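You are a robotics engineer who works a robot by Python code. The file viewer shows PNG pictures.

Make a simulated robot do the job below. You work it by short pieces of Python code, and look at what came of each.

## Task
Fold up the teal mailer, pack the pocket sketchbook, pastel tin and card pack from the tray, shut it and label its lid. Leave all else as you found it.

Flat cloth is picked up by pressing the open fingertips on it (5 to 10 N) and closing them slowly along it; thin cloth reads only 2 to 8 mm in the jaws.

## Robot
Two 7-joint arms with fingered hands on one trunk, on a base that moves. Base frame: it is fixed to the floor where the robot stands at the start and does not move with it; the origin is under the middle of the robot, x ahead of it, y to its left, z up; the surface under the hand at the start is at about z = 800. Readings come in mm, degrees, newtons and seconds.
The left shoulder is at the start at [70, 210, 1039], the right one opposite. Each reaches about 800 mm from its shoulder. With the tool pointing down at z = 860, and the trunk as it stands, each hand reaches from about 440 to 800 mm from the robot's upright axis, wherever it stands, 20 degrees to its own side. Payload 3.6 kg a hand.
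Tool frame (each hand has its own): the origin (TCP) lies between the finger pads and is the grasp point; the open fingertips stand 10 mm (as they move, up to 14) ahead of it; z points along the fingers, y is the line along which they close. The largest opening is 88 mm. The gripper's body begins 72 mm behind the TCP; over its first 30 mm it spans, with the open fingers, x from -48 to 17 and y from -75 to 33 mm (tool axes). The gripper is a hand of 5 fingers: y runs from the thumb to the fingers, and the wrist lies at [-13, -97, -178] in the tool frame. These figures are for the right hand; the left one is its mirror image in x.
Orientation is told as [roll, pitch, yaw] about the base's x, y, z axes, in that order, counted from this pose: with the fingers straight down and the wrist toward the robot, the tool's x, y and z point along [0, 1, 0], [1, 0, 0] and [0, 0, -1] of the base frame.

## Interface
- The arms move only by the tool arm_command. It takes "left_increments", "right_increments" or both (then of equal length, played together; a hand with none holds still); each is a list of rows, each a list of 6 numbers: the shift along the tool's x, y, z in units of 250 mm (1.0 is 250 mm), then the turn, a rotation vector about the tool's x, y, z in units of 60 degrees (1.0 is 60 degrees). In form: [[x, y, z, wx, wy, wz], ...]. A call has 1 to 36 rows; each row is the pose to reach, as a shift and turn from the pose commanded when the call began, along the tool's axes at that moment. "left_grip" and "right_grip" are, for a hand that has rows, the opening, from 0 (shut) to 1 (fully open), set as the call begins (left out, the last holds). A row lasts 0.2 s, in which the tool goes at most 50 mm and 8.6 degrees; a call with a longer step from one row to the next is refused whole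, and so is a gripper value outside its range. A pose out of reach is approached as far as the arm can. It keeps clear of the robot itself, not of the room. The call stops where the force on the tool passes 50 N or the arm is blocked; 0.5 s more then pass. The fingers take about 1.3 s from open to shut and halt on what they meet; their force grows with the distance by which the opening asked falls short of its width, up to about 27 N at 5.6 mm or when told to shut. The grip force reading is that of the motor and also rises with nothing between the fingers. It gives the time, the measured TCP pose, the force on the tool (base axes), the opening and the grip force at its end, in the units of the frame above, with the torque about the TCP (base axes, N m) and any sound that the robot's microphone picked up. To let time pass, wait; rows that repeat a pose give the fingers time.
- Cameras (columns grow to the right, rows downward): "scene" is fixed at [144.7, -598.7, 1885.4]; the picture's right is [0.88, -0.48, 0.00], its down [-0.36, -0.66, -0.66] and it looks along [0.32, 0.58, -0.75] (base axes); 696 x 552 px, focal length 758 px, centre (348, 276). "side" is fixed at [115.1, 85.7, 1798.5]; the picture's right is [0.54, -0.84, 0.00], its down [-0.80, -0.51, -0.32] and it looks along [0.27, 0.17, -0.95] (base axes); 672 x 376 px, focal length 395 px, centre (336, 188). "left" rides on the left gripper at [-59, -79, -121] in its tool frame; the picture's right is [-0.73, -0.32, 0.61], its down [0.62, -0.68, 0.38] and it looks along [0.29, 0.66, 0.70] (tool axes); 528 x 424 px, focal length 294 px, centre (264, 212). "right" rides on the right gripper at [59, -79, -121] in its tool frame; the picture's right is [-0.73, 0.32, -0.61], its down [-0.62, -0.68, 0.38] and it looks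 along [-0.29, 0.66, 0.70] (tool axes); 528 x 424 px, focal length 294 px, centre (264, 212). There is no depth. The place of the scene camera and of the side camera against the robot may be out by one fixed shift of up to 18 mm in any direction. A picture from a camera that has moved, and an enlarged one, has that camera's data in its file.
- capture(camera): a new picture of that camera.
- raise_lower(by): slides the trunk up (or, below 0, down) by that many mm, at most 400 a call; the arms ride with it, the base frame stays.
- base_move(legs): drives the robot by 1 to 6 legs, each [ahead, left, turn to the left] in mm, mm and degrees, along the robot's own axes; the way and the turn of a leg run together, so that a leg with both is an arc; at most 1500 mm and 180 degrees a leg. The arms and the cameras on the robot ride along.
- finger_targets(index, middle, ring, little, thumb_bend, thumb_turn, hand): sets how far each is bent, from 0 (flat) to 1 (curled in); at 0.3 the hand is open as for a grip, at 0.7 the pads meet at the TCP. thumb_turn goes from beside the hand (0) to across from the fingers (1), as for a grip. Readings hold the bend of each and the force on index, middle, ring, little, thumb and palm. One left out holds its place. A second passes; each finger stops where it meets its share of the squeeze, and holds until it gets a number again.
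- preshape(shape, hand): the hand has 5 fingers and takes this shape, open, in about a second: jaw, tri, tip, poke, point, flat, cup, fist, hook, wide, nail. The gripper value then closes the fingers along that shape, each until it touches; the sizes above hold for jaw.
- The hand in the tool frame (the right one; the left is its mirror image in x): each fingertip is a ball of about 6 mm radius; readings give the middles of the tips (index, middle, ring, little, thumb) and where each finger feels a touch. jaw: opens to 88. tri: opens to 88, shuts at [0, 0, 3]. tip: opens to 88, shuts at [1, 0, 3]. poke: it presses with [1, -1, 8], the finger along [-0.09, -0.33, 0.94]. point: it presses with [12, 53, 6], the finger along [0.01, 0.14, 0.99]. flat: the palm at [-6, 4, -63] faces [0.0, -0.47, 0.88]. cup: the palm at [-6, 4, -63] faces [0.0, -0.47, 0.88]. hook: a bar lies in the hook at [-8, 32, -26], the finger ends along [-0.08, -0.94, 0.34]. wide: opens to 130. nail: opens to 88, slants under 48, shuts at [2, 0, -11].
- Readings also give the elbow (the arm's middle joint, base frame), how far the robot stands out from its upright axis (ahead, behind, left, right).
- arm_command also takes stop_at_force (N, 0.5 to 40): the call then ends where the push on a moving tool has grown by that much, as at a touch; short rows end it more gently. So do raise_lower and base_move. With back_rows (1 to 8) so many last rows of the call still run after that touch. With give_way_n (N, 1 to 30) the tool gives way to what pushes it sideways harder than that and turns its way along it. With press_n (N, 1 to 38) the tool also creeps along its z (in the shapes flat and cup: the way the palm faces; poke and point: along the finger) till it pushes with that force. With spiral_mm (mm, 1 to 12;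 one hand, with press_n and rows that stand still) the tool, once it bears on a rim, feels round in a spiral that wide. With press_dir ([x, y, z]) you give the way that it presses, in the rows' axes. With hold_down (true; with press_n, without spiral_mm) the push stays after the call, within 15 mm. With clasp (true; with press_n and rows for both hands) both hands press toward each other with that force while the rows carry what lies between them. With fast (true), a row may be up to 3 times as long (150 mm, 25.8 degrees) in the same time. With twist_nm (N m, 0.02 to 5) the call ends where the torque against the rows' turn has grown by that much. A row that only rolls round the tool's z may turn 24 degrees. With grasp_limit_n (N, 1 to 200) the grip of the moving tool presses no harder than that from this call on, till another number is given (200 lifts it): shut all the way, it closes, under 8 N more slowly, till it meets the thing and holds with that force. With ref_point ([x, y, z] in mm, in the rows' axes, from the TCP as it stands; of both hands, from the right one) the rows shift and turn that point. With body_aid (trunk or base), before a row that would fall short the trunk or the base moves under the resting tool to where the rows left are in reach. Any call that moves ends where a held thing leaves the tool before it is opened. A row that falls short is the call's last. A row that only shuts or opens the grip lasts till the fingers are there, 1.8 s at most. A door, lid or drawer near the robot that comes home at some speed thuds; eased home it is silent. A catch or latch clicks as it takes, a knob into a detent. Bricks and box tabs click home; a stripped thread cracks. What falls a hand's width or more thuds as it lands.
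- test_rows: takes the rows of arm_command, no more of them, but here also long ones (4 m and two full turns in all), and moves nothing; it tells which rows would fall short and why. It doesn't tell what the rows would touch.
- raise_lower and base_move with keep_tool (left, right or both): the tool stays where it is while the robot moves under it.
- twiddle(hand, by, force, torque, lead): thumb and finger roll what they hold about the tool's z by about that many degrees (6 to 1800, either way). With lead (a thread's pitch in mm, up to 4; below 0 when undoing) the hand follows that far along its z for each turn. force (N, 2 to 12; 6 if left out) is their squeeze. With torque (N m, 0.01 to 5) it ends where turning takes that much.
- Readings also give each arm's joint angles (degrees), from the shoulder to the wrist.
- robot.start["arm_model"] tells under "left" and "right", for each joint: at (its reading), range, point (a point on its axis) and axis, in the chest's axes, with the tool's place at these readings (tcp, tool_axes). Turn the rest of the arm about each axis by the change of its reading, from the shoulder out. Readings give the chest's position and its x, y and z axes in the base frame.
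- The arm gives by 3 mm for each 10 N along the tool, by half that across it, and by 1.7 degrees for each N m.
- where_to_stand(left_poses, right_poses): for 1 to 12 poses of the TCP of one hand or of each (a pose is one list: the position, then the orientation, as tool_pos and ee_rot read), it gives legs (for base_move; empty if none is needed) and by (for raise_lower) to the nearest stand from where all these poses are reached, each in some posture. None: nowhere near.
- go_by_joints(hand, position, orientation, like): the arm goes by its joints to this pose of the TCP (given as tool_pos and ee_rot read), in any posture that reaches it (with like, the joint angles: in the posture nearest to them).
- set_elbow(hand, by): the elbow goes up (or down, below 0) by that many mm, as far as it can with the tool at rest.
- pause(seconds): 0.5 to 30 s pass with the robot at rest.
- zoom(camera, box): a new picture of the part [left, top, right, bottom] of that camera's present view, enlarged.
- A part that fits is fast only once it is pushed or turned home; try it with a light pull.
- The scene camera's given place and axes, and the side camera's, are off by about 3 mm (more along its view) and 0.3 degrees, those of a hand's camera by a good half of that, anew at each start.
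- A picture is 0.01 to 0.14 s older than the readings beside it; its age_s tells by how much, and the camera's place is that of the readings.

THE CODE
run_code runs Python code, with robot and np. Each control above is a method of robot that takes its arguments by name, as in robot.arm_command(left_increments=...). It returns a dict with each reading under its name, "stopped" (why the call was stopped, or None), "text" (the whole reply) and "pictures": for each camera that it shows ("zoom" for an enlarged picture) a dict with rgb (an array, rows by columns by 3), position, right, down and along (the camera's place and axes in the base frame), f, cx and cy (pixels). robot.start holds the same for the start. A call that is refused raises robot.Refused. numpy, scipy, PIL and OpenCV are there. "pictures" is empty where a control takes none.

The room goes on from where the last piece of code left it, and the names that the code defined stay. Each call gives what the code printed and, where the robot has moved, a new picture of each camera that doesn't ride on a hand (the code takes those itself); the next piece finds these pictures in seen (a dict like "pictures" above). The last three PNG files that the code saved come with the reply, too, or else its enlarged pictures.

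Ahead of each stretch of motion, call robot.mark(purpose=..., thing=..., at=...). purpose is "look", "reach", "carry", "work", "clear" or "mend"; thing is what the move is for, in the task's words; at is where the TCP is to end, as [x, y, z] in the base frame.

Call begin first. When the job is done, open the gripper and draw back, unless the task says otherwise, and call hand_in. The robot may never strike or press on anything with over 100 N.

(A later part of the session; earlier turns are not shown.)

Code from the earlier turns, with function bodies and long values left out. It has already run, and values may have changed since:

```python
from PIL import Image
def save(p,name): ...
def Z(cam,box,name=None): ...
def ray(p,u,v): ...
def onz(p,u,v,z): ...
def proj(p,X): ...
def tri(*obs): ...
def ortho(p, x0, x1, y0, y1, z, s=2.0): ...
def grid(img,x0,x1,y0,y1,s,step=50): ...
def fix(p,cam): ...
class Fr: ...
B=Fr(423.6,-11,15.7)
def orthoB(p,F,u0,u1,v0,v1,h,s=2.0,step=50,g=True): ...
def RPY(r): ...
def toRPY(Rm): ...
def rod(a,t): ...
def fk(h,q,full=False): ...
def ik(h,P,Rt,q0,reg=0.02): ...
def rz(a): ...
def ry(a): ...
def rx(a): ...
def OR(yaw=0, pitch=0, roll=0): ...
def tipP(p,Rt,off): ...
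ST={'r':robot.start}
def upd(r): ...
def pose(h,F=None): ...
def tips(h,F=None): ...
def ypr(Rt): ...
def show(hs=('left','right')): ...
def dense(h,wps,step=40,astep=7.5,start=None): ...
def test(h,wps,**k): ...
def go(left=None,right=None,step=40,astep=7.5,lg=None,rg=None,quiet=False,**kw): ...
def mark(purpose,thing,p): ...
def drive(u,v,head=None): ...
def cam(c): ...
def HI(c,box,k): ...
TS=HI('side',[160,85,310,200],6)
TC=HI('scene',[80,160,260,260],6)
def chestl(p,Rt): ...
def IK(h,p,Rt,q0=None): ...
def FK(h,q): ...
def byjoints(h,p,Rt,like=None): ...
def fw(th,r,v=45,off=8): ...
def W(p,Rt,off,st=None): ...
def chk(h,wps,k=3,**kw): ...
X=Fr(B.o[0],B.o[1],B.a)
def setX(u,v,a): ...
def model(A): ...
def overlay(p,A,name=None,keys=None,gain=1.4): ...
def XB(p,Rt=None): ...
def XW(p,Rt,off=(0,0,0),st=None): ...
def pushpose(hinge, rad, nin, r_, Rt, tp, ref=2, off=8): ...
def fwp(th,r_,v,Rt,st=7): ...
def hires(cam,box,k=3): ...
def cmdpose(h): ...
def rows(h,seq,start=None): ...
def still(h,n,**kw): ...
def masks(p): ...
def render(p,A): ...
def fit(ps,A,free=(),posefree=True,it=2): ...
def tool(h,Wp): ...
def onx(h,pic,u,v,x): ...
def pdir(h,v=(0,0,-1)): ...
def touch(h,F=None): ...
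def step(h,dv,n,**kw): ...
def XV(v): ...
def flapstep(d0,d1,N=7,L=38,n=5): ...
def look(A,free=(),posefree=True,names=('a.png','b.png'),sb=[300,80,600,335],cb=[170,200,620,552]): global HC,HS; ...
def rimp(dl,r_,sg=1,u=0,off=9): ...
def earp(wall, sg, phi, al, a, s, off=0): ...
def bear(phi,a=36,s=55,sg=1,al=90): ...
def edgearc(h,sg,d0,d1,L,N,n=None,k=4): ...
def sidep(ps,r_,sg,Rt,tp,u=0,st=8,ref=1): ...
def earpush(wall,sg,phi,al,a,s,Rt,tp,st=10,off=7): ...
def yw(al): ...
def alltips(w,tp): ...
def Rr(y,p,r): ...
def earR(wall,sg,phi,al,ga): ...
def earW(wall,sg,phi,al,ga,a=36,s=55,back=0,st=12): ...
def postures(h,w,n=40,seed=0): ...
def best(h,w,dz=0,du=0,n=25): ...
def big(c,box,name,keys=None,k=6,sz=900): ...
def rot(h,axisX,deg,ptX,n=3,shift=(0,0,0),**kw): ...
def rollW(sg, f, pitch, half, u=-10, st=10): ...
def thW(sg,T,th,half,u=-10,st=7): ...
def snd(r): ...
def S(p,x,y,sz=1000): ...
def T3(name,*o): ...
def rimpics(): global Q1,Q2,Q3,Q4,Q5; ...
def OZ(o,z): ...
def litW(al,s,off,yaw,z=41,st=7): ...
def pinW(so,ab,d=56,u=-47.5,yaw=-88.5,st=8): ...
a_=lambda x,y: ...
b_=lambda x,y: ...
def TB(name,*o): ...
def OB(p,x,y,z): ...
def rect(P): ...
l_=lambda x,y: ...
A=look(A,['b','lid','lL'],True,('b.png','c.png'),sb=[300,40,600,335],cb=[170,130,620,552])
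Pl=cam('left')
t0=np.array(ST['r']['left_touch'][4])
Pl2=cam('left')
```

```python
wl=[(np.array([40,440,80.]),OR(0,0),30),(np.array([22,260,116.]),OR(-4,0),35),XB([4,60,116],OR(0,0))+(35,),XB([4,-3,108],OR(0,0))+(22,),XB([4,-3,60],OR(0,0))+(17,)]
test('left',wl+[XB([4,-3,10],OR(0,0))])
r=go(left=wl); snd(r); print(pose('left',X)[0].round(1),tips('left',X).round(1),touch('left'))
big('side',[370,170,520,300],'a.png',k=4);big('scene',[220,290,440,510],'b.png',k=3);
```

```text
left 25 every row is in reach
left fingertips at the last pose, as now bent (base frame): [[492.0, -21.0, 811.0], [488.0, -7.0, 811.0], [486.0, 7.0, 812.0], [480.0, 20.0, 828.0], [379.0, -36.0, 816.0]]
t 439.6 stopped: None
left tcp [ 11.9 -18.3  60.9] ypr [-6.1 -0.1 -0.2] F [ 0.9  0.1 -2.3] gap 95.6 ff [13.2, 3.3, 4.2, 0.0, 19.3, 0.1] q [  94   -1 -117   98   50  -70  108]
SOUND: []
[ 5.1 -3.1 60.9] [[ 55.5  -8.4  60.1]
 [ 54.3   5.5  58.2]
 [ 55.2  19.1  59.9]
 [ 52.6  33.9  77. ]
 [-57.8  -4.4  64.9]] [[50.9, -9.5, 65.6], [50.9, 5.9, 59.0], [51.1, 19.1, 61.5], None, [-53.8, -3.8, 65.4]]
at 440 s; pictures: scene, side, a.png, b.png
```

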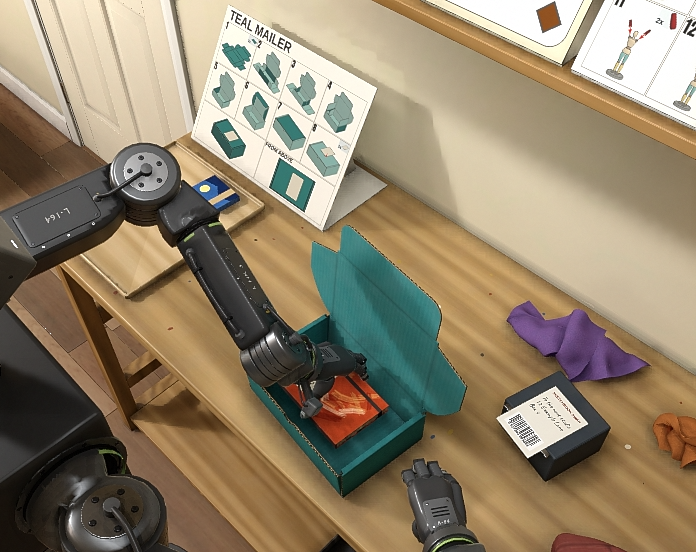

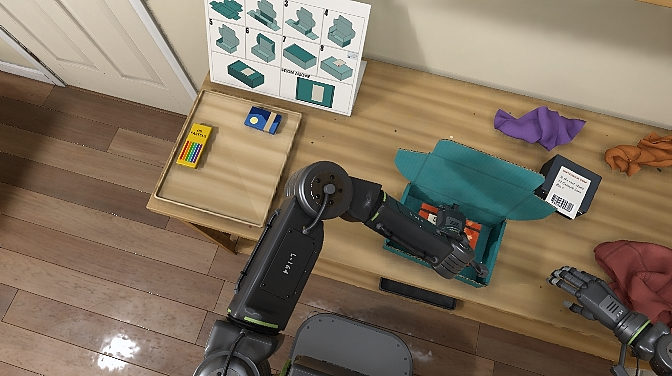

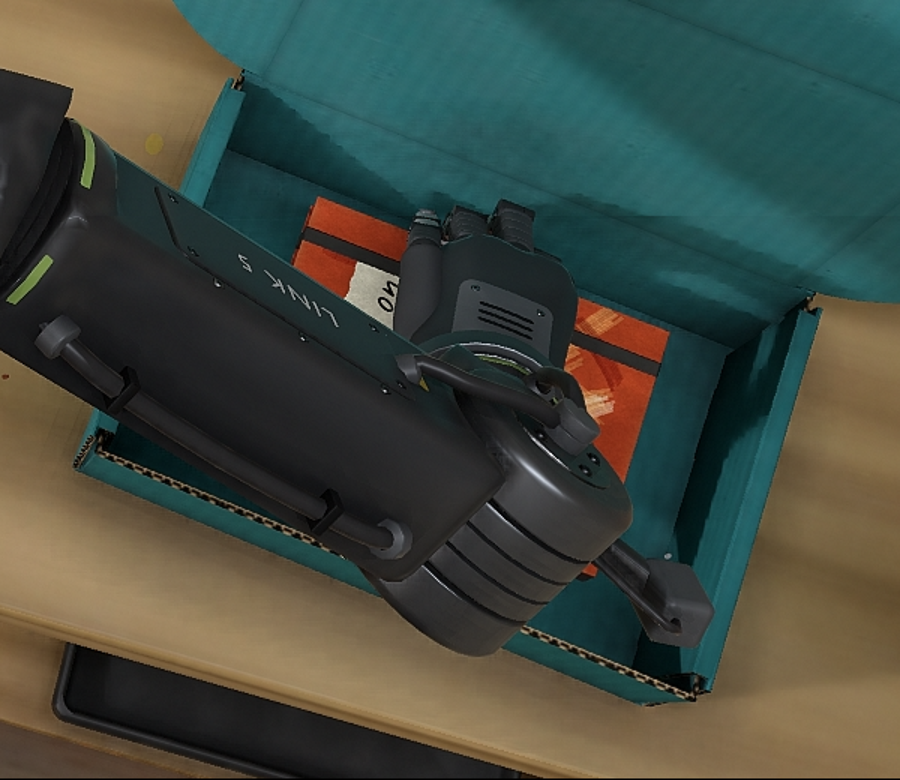

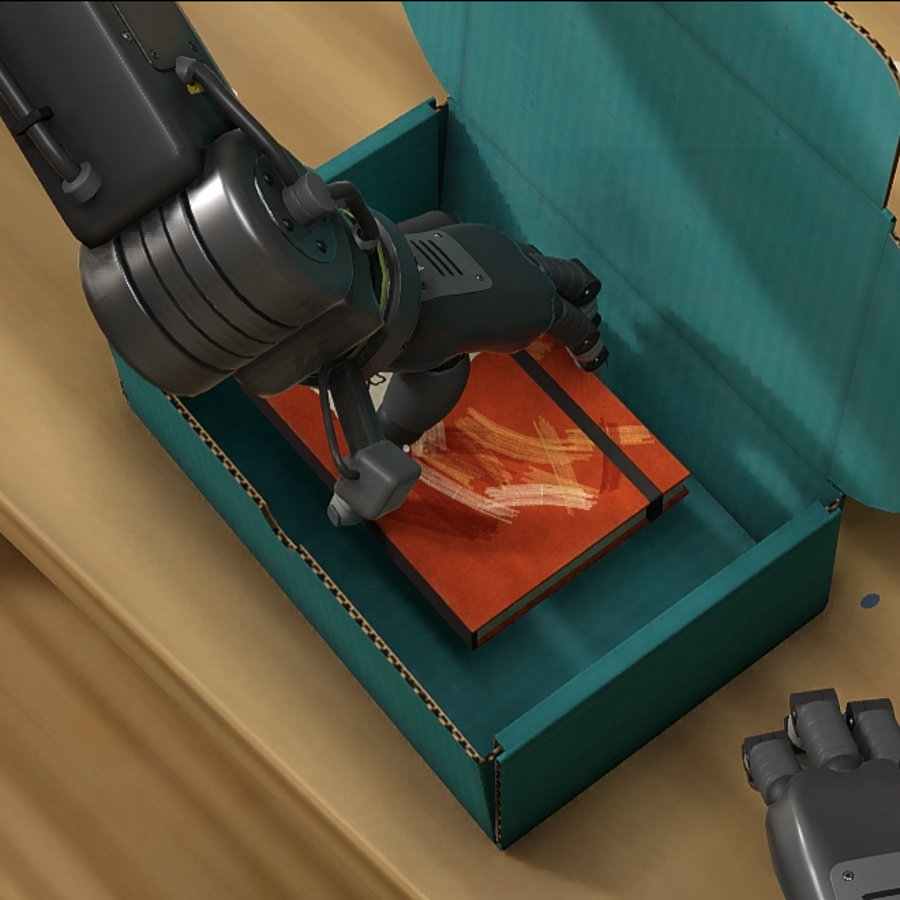

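```python
r=go(left=[XB([8,-3,22],OR(0,0))+(14,)])
r=go(left=[XB([8,-3,9],OR(0,0))+(4.5,)],stop_at_force=4); print(pose('left',X)[0].round(1),tips('left',X).round(1))
mark('clear','pocket sketchbook',XB([8,-3,110]))
r=still('left',1,left_grip=0.88); snd(r); print(tips('left',X).round(1))
big('scene',[220,290,440,510],'b.png',k=3);
```

```text
t 440.8 stopped: None
left tcp [ 13.7 -17.9  23.1] ypr [-6.1 -0.1 -0.2] F [-0.1  0.1 -1.7] gap 95.6 ff [13.2, 3.3, 4.2, 0.0, 19.2, 0.0] q [  88   -1 -117   95   45  -69  108]
t 442.4 stopped: stopped in row 4 (left hand): the force on the tool changed by as much as was asked; the commanded pose now lies on the row's line, as far along as the tool got
left tcp [ 15.3 -18.2  14. ] ypr [-6.4  0.2  0.2] F [-0.1  0.7 -0.3] gap 95.6 ff [13.3, 3.5, 4.3, 0.1, 20.3, 0.0] q [  87   -1 -118   93   44  -68  107]
[ 8.5 -2.6 14. ] [[ 58.9  -8.2  12.9]
 [ 57.7   5.7  11.1]
 [ 58.7  19.3  12.9]
 [ 56.3  34.   30.1]
 [-53.4  -3.2  18.3]]
t 444.1 stopped: None
left tcp [ 15.2 -18.4  14. ] ypr [-6.4  0.   0.1] F [-1.5  0.5 -0.4] gap 113.8 ff [0.0, 0.7, 0.0, 0.1, 0.2, 0.0] q [  87   -1 -118   93   44  -69  107]
SOUND: []
[[ 69.9  -8.1  20. ]
 [ 71.9   6.9  18.8]
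 [ 72.7  20.7  21.6]
 [ 66.6  34.5  39.7]
 [-55.9  -1.6  19.8]]
at 444 s; pictures: scene, side, b.png
```

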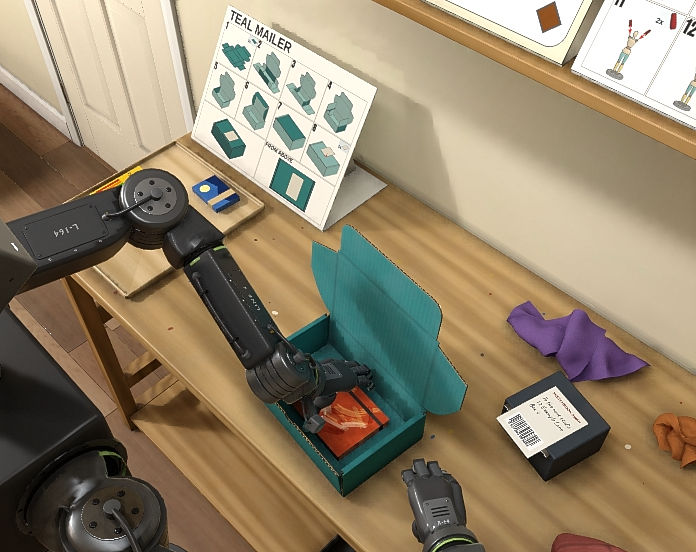

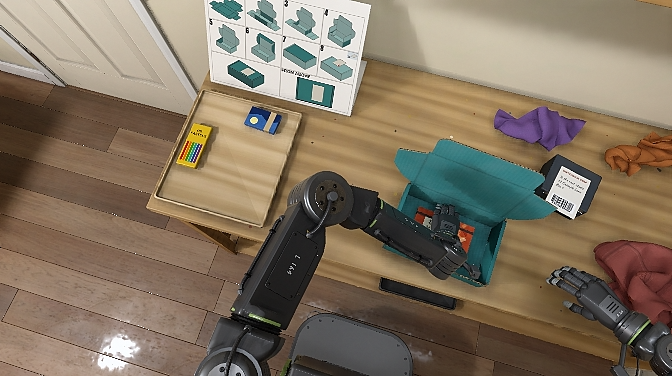

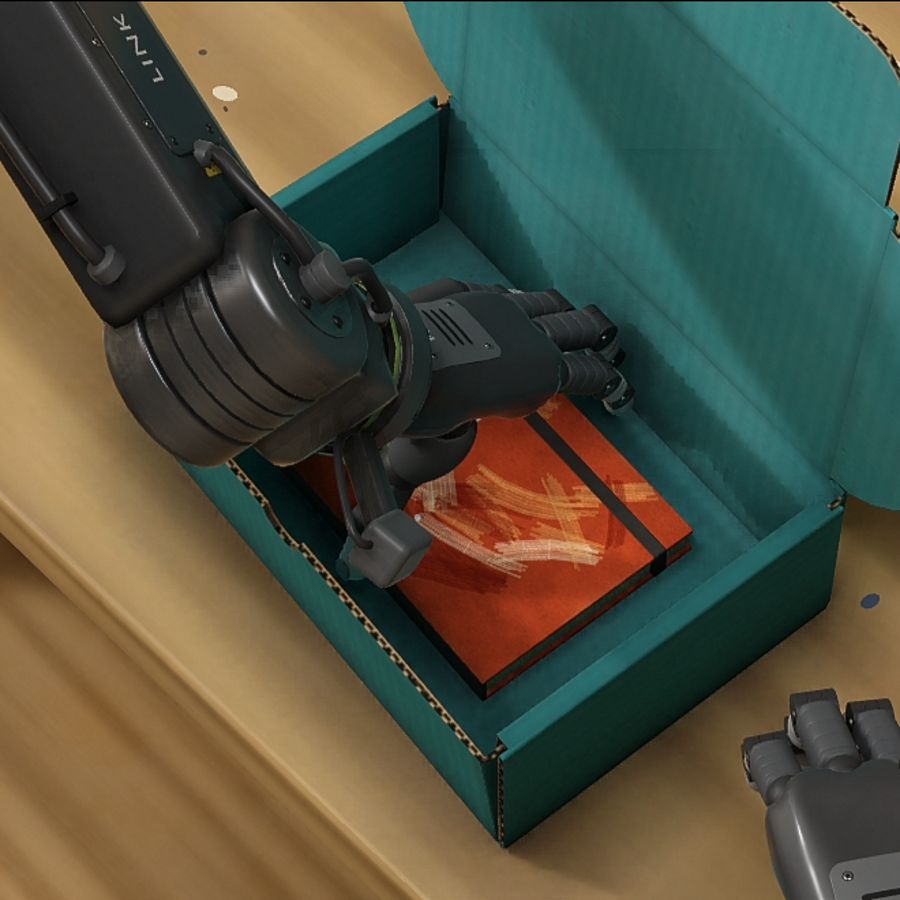

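```python
TS2=big('side',[155,80,305,195],'a.png',k=6,sz=900); TC2=big('scene',[70,130,250,240],'b.png',k=6,sz=1080)
for yaw,pt in ((91,0),(91,-12),(91,-20)):
    print(yaw,pt); postures('left',(np.array([63,678,16.]),OR(yaw,pt)),n=20)
```

```text
91 0
[-187.0, 416.0, 159.0] [40.0, 21.0, 28.0, 59.0, -34.0, -81.0, 55.0]
[-125.0, 348.0, 206.0] [58.0, 5.0, 69.0, 59.0, -73.0, -61.0, 39.0]
[-109.0, 340.0, 235.0] [65.0, 3.0, 83.0, 59.0, -86.0, -53.0, 38.0]
[-232.0, 536.0, 250.0] [49.0, 56.0, -53.0, 59.0, 33.0, -81.0, 94.0]
[-215.0, 544.0, 308.0] [75.0, 60.0, -100.0, 58.0, 56.0, -71.0, 104.0]
[-205.0, 540.0, 327.0] [84.0, 58.0, -117.0, 58.0, 64.0, -66.0, 107.0]
[-99.0, 404.0, 372.0] [97.0, 18.0, 147.0, 59.0, -10.0, 27.0, -100.0]
91 -12
[-211.0, 421.0, 142.0] [33.0, 23.0, 16.0, 63.0, -35.0, -80.0, 66.0]
[-140.0, 326.0, 178.0] [51.0, 1.0, 62.0, 63.0, -77.0, -56.0, 48.0]
[-125.0, 315.0, 199.0] [57.0, -1.0, 73.0, 63.0, -87.0, -49.0, 47.0]
[-222.0, 538.0, 271.0] [59.0, 58.0, -78.0, 63.0, 33.0, -81.0, 108.0]
[-208.0, 538.0, 303.0] [74.0, 58.0, -103.0, 63.0, 44.0, -76.0, 115.0]
[-199.0, 534.0, 318.0] [81.0, 56.0, -116.0, 62.0, 50.0, -73.0, 118.0]
[-91.0, 379.0, 363.0] [95.0, 13.0, 147.0, 63.0, -38.0, 26.0, -69.0]
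91 -20
[-218.0, 417.0, 133.0] [31.0, 22.0, 12.0, 63.0, -41.0, -79.0, 72.0]
[-156.0, 321.0, 158.0] [46.0, 0.0, 55.0, 63.0, -81.0, -54.0, 57.0]
[-144.0, 310.0, 171.0] [50.0, -2.0, 63.0, 63.0, 92.0, 50.0, -123.0]
[-102.0, 295.0, 242.0] [68.0, -5.0, 97.0, 63.0, 53.0, 31.0, -114.0]
[-204.0, 532.0, 290.0] [70.0, 56.0, -101.0, 63.0, 35.0, -81.0, 119.0]
[-87.0, 365.0, 350.0] [93.0, 10.0, 147.0, 63.0, -52.0, 30.0, -52.0]
at 444 s; pictures: a.png, b.png
```

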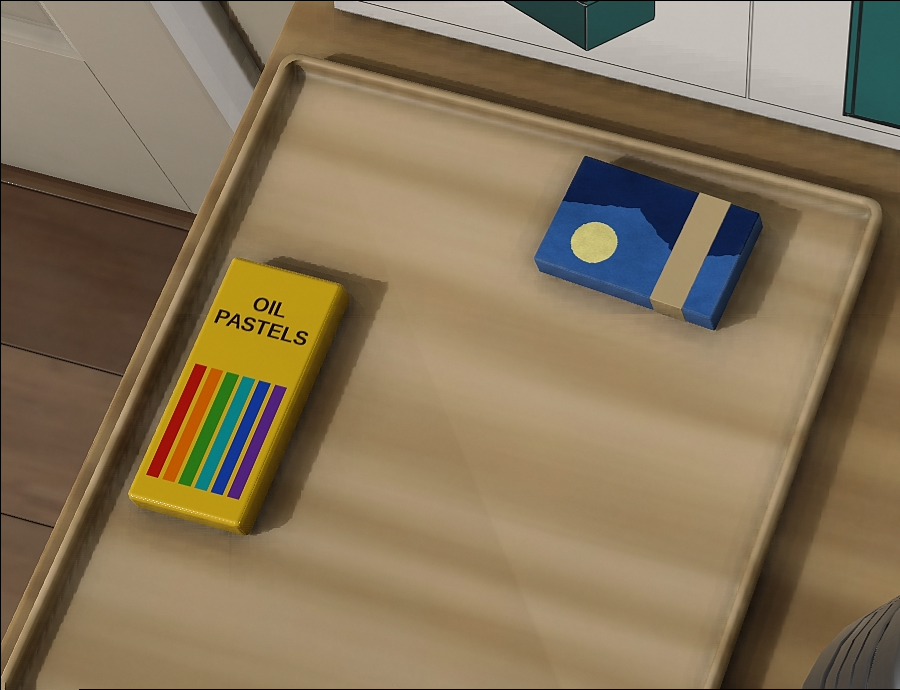

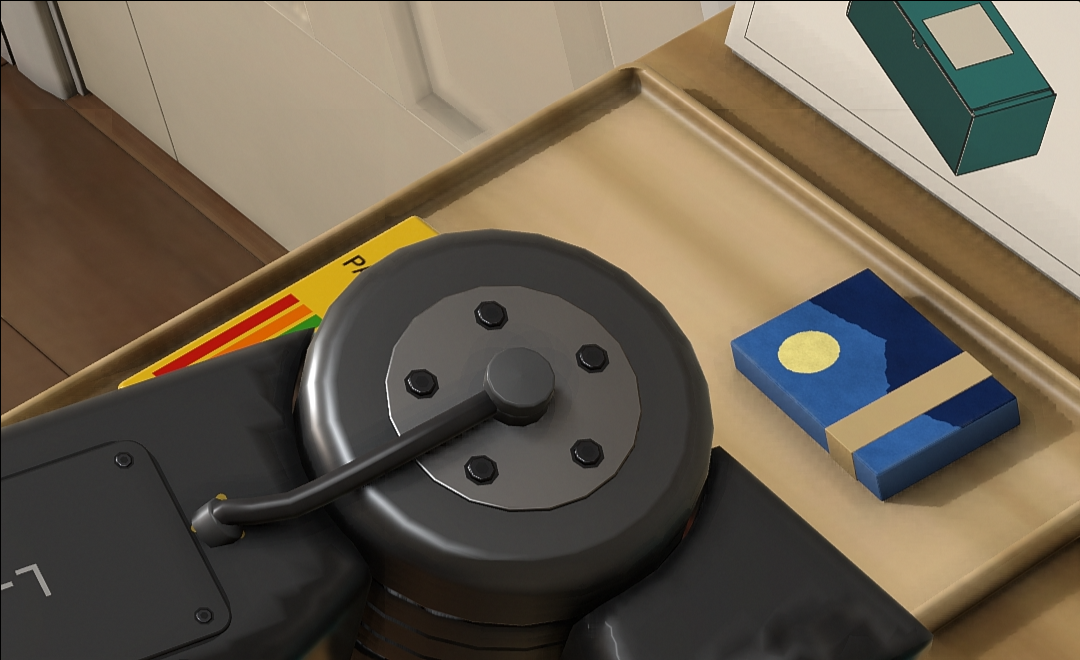

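```python
TI=rect([OB(TS2,242,524,22),OB(TS2,346,284,22),OB(TS2,235,256,22),OB(TS2,127,495,22)])
print('rim',OB(TS2,290,58,20).round(),OB(TS2,120,385,20).round(),OB(TS2,10,665,20).round())
w0=[XB([4,-3,30],OR(0,0))+(9,),XB([3,-3,112],OR(0,0))+(28,)]
w1=[XB([-5,150,122],OR(10,0))+(42,),(np.array([25,380,115.]),OR(45,0),45),(np.array([62,668,75.]),OR(91,-3),42)]
test('left',w0+w1)
r=go(left=w0); snd(r)
mark('reach','pastel tin',[62,670,17])
r=go(left=w1,lg=0.53,astep=8); snd(r); print(ST['r']['left_fingertips'])
Pl=cam('left'); Image.fromarray(np.asarray(Pl['rgb'])).resize((1056,848)).save('a.png')
big('side',[370,170,520,300],'b.png',k=4);
```

```text
centre [ 63.1 677.6  22. ] len1 123.7 dir 0.7 len2 54.6 dir 91.8
[[  2.2 649.6  22. ]
 [125.6 651.1  22. ]
 [124.2 705.7  22. ]
 [  0.3 704.1  22. ]]
rim [230. 724.  20.] [ 49. 731.  20.] [-87. 721.  20.]
left 22 every row is in reach
left fingertips at the last pose, as now bent (base frame): [[289.0, 710.0, 884.0], [275.0, 706.0, 883.0], [262.0, 703.0, 886.0], [250.0, 694.0, 903.0], [321.0, 588.0, 877.0]]
t 445.8 stopped: None
left tcp [ 10.4 -18.4 108.4] ypr [-6.4  0.1  0.1] F [-0.8  0.1  0.1] gap 113.6 ff [0.0, 0.0, 0.0, 0.1, 0.0, 0.1] q [ 100    1 -112  102   57  -72  105]
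SOUND: []
t 450.2 stopped: None
left tcp [ 58.9 669.2  76.5] ypr [91.1 -3.  -0.1] F [-0.3  0.2 -0.5] gap 70.7 ff [0.0, 0.0, 0.0, 0.0, 0.0, 0.0] q [ 103   61 -133   72   66  -72  112]
SOUND: []
[[-4.8, 40.6, 3.4], [8.4, 40.5, 3.1], [23.2, 41.6, 0.6], [36.4, 42.1, -12.7], [-0.4, -41.2, 2.9]]
at 450 s; pictures: scene, side, a.png, b.png
```

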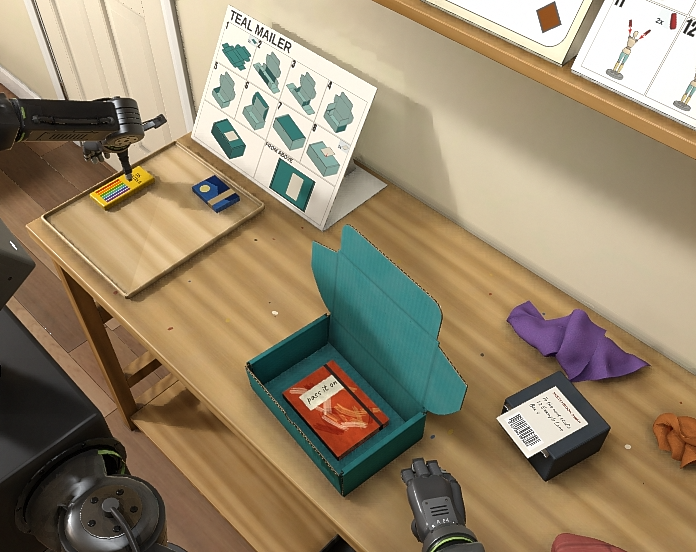

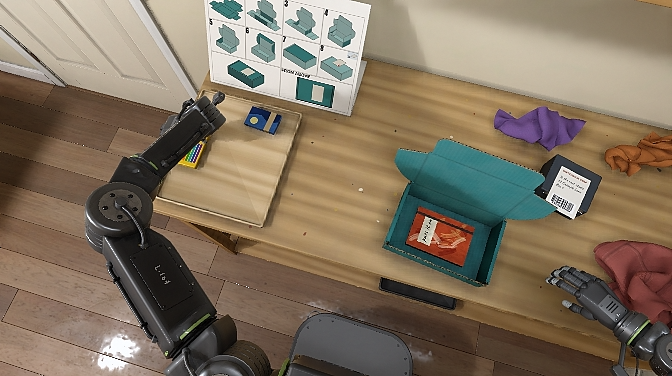

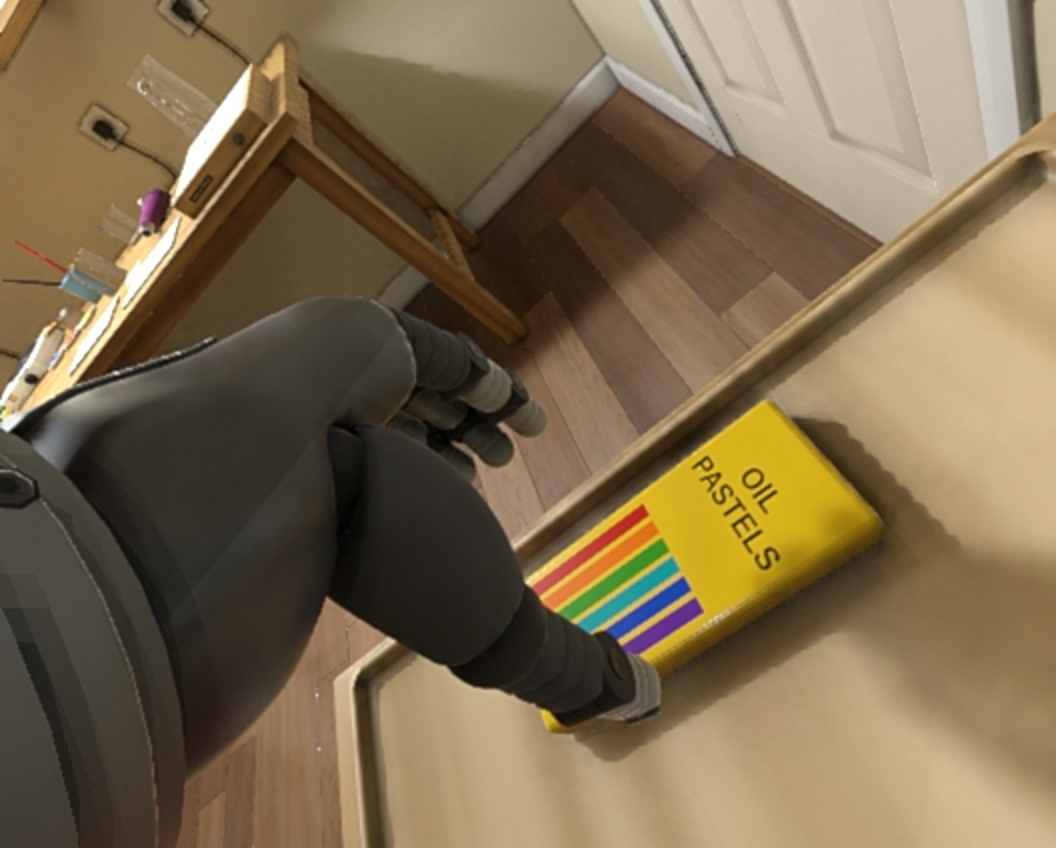

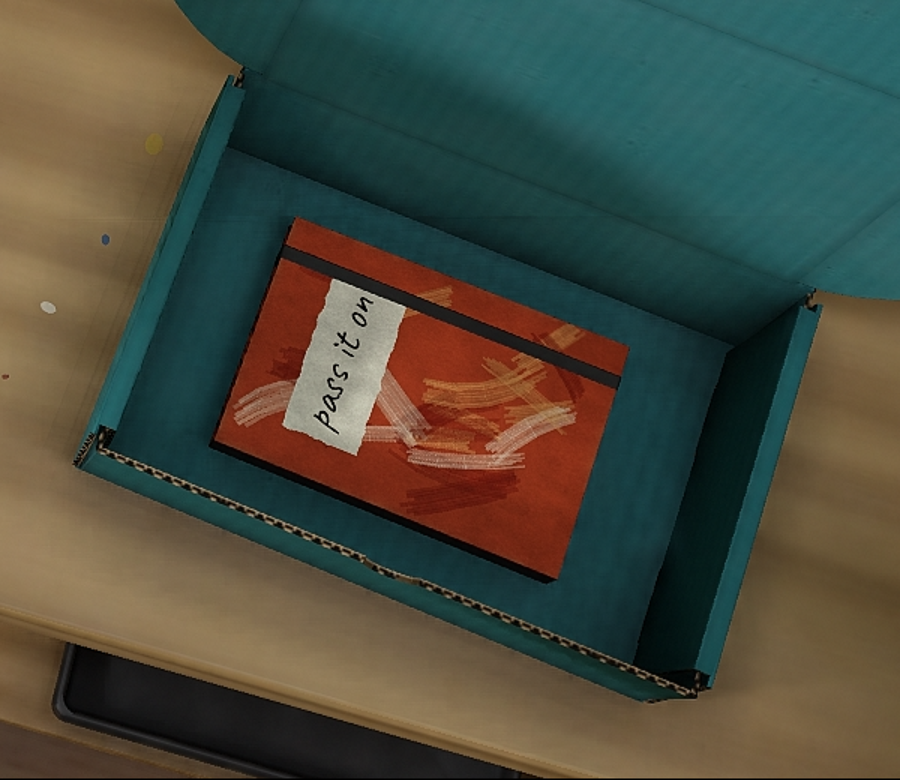

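```python
TC3=big('scene',[70,130,250,240],'b.png',k=6,sz=1080)
for n,h,s in (('BL',(766,399),(235,256)),('BR',(884,522),(346,284)),('BR bottom',(884,533),(348,299))):
    TB('tin '+n,l_(*h),(TS2,*s))
TB('tin BL',l_(766,399),(TC2,414,214))
for z in (20,22,24): print(z,[OB(*l_(*xy),z).round(1).tolist() for xy in ((766,399),(884,522),(541,711),(528,583))])
print('rim',[OB(*l_(*xy),20).round(1).tolist() for xy in ((700,395),(560,505))],'foot',[OB(*l_(*xy),6).round(1).tolist() for xy in ((700,430),(560,537))])
```

```text
tin BL [124.4 704.8  17.8] [2.9 2.9]
tin BR [125.1 647.8  24.2] [2.2 2.2]
tin BR bottom [123.6 650.2  10.9] [2.3 2.3]
tin BL [122.4 704.2  16.8] [2.1 2.1]
20 [[123.6, 700.0, 20.0], [125.9, 647.1, 20.0], [4.7, 652.7, 20.0], [15.3, 696.2, 20.0]]
22 [[123.5, 698.7, 22.0], [125.8, 646.4, 22.0], [6.1, 652.0, 22.0], [16.5, 694.9, 22.0]]
24 [[123.5, 697.4, 24.0], [125.7, 645.6, 24.0], [7.4, 651.2, 24.0], [17.7, 693.6, 24.0]]
rim [[107.5, 717.8, 20.0], [40.0, 716.4, 20.0]] foot [[98.9, 715.5, 6.0], [28.1, 714.1, 6.0]]
at 450 s; pictures: b.png
```

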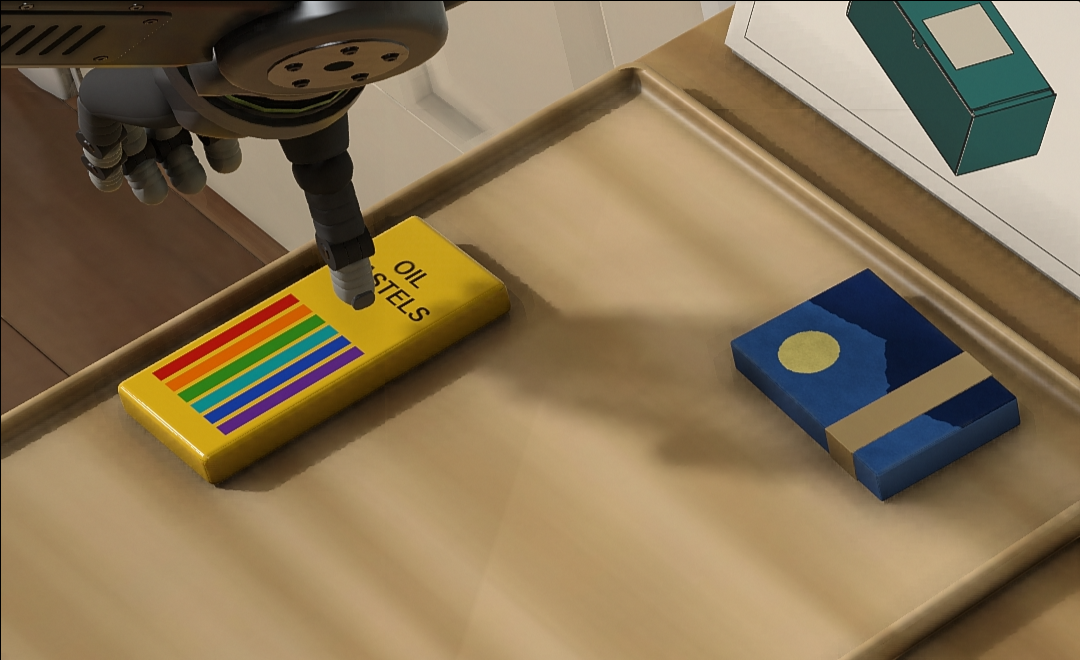

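```python
r=go(left=[(np.array([65,669,42.]),OR(91,-2),18),(np.array([65,669,17.5]),OR(91,-2),8.5)],lg=0.495); print(tips('left').round(1),touch('left',B))
r=still('left',1,left_grip=0.2,grasp_limit_n=16); print(tips('left').round(1),touch('left',B),ST['r']['left_finger_force'])
big('scene',[70,130,250,240],'b.png',k=6,sz=900);
```

```text
t 451.8 stopped: None
left tcp [ 65.4 666.8  18.6] ypr [91.1 -2.   0.1] F [ 0.  0. -1.] gap 64.0 ff [0.0, 0.0, 0.0, 0.0, 0.0, 0.1] q [  89   57 -125   62   65  -67  112]
[[ 70.4 704.6  15.1]
 [ 56.5 706.   17. ]
 [ 42.  705.   20.1]
 [ 29.3 703.4  30.8]
 [ 65.9 629.1  15.7]] []
t 453.2 stopped: None
left tcp [ 65.2 666.9  18.5] ypr [91.1 -2.   0.1] F [ 0.1  0.9 -0.8] gap 47.4 ff [8.3, 5.3, 1.9, 0.1, 15.5, 0.0] q [  89   57 -125   62   65  -67  112]
[[ 69.3 698.7  17.1]
 [ 55.5 699.1  16.1]
 [ 41.5 698.2  19.9]
 [ 29.7 693.9  28.9]
 [ 66.8 637.1  14.7]] [[69.1, 696.3, 15.7], [56.2, 694.5, 16.4], [41.8, 694.5, 19.5], None, [66.9, 641.0, 14.5]] 16.2
at 453 s; pictures: scene, side, b.png
```

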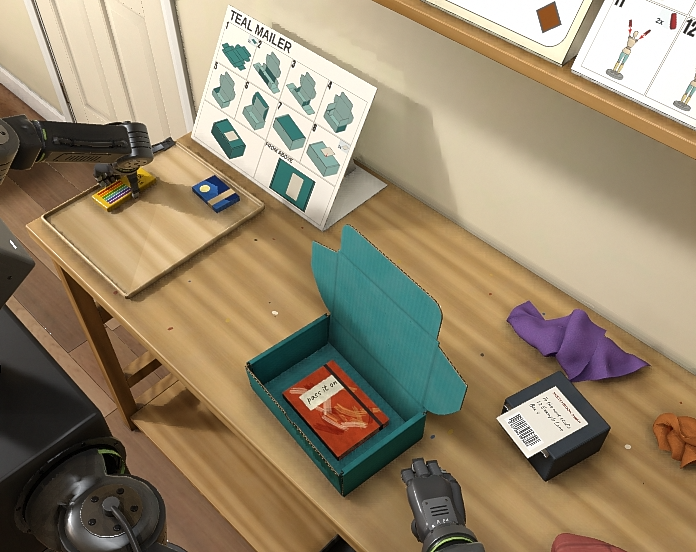

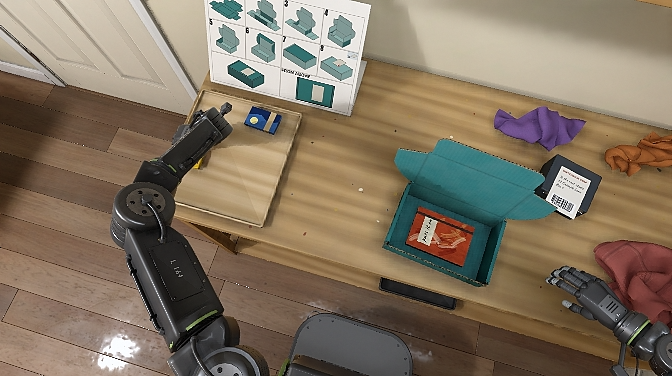

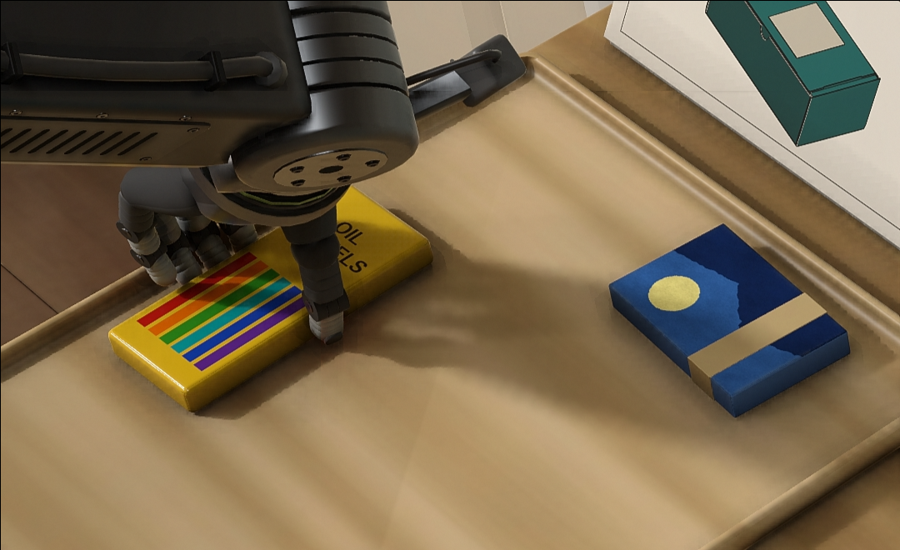

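```python
mark('carry','pastel tin',XB([12,-2,31]))
wl=[(np.array([65,666,48.]),OR(91,-2),12),(np.array([55,560,85.]),OR(65,-2),35),(np.array([20,300,120.]),OR(18,-2),40),XB([8,70,120],OR(0,-2))+(40,),XB([12,-2,105],OR(0,-2))+(25,),XB([12,-2,41],OR(0,-2))+(18,)]
test('left',wl)
r=go(left=wl); snd(r); print(pose('left',X)[0].round(1),touch('left'))
if not r.get('stopped'):
    r=go(left=[XB([12,-2,25],OR(0,-2))+(4.5,)],stop_at_force=4); print(pose('left',X)[0].round(1),tips('left',X).round(1))
big('scene',[220,290,440,510],'b.png',k=3);
```

```text
left 28 every row is in reach
left fingertips at the last pose, as now bent (base frame): [[479.0, -21.0, 839.0], [476.0, -7.0, 839.0], [474.0, 7.0, 842.0], [468.0, 18.0, 852.0], [417.0, -27.0, 837.0]]
t 459.8 stopped: None
left tcp [ 19.3 -17.2  42.1] ypr [-6.  -1.9 -0.1] F [ 0.2 -0.6 -0.6] gap 47.2 ff [8.4, 5.2, 1.9, 0.1, 15.5, 0.1] q [  93   -1 -119   97   47  -68  110]
SOUND: []
[12.3 -1.1 42.1] [[41.2, -5.9, 40.9], [40.6, 7.1, 40.1], [39.7, 22.6, 42.9], None, [-13.8, -1.2, 39.0]]
t 461.4 stopped: stopped in row 4 (left hand): the force on the tool changed by as much as was asked; the commanded pose now lies on the row's line, as far along as the tool got
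left tcp [ 19.  -18.4  29.6] ypr [-6.1 -1.8 -0. ] F [-0.8  0.2  0.6] gap 47.2 ff [8.5, 5.5, 2.1, 0.0, 16.0, 0.1] q [  90   -1 -117   96   45  -70  109]
[12.2 -2.4 29.6] [[ 43.9  -7.1  28.1]
 [ 44.6   7.9  27.6]
 [ 43.8  20.7  30.9]
 [ 39.8  32.6  39.9]
 [-16.8  -2.9  26.4]]
at 461 s; pictures: scene, side, b.png
```

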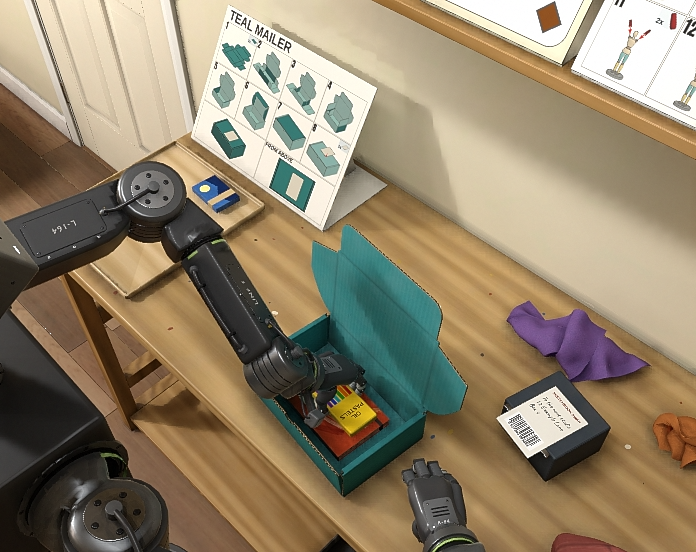

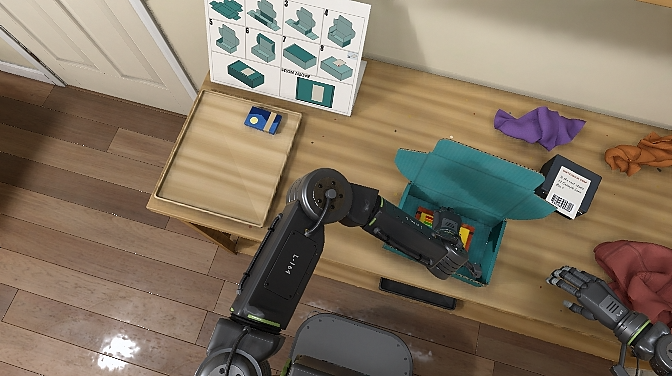

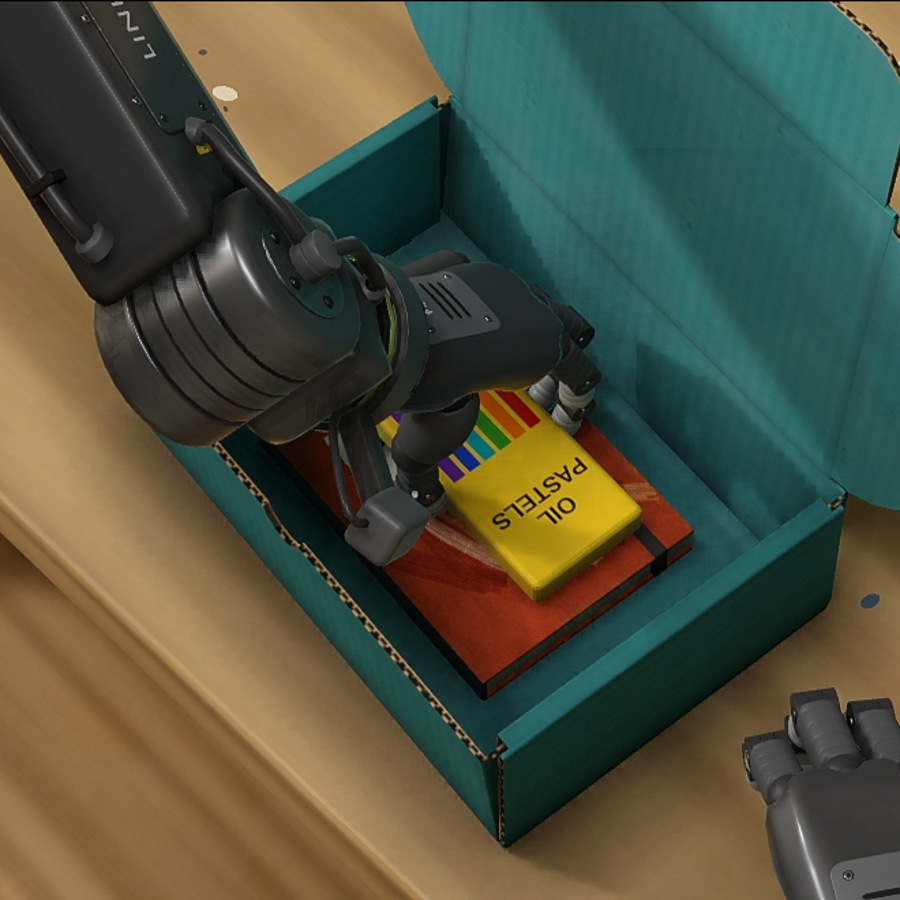

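```python
mark('clear','pastel tin',XB([10,-2,110]))
p,Rt=pose('left')
r=go(left=[(p+[0,0,0.5],Rt),(p+[0,0,3],Rt,1.3),XB([10,-2,110],OR(0,-2))+(28,)],lg=0.53); snd(r)
mark('reach','card pack',[186,521,17])
w1=[XB([0,150,120],OR(0,-2))+(42,),(np.array([60,330,115.]),OR(-4,-2),45),(np.array([183,520,70.]),OR(-3.5,-3),42)]
r=go(left=w1); snd(r)
Pl=cam('left'); Image.fromarray(np.asarray(Pl['rgb'])).resize((1056,848)).save('a.png')
big('side',[370,170,520,300],'b.png',k=4);
```

```text
t 464.0 stopped: None
left tcp [ 15.4 -17.3 109.1] ypr [-6.5 -2.5 -0. ] F [0.  0.4 0.4] gap 70.2 ff [0.1, 0.1, 0.0, 0.0, 0.0, 0.1] q [ 101    1 -114  103   54  -72  107]
SOUND: []
t 467.7 stopped: None
left tcp [182.8 520.8  71.7] ypr [-3.4 -2.8  0.1] F [ 0.4 -0.1 -0.4] gap 70.2 ff [0.0, 0.0, 0.0, 0.1, 0.0, 0.0] q [  91   57 -115   65   98  -29    5]
SOUND: []
at 468 s; pictures: scene, side, a.png, b.png
```

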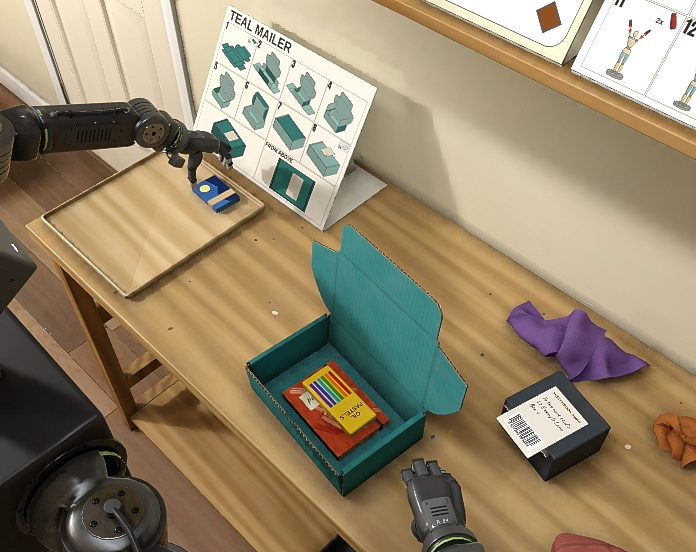

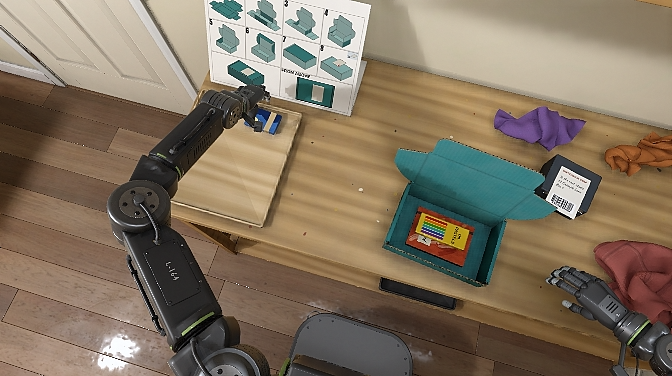

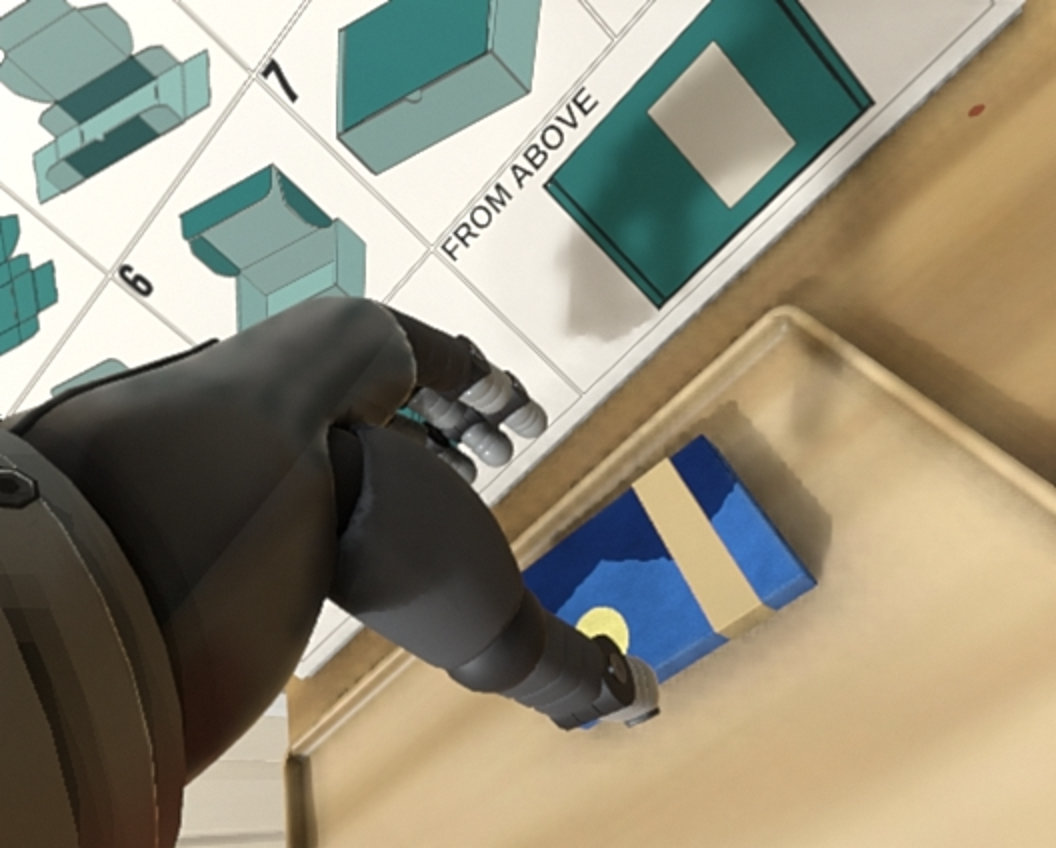

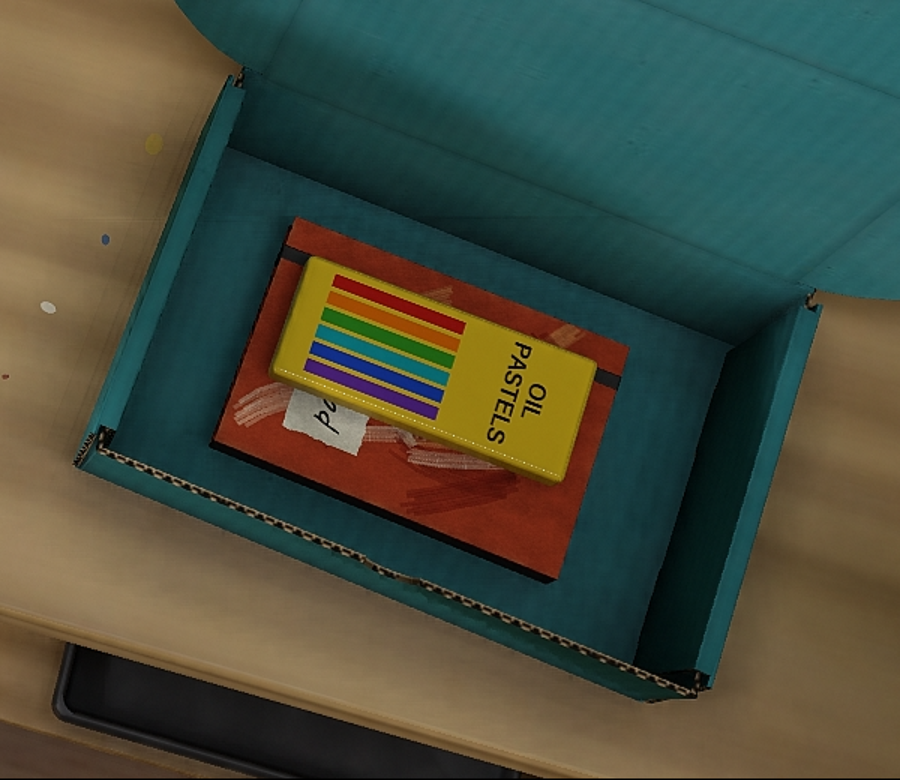

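```python
Pboard=big('left',[260,0,450,165],'c.png',k=4,sz=1000)
TB('card BR',l_(702,434),(TC3,1018,398)); TB('card FR',l_(808,573),(TC3,878,474)); TB('card FR bottom',l_(817,583),(TC3,882,499))
for z in (19,21,23): print(z,[OB(*l_(*xy),z).round(1).tolist() for xy in ((702,434),(808,573),(524,574),(655,671))])
print('rim top',[OB(*l_(*xy),18).round(1).tolist() for xy in ((780,316),(640,440),(530,540))],'foot',[OB(*l_(*xy),6).round(1).tolist() for xy in ((770,355),(720,398))])
TB('tray corner',l_(781,313),(TS2,877,203))
```

```text
card BR [211.  476.9  21.4] [0.8 0.8]
card FR [153.7 479.2  23.6] [0.1 0.1]
card FR bottom [154.3 480.1  11.1] [0.4 0.4]
19 [[211.7, 476.9, 19.0], [155.4, 479.6, 19.0], [215.3, 560.3, 19.0], [158.4, 532.0, 19.0]]
21 [[210.3, 476.8, 21.0], [154.7, 479.4, 21.0], [213.8, 559.2, 21.0], [157.7, 531.2, 21.0]]
23 [[208.9, 476.7, 23.0], [153.9, 479.3, 23.0], [212.4, 558.1, 23.0], [156.9, 530.5, 23.0]]
rim top [[228.4, 431.9, 18.0], [227.8, 495.2, 18.0], [226.3, 552.7, 18.0]] foot [[227.7, 441.8, 6.0], [227.6, 464.4, 6.0]]
tray corner [236.8 431.1  13.3] [3.5 3.5]
at 468 s; pictures: c.png
```

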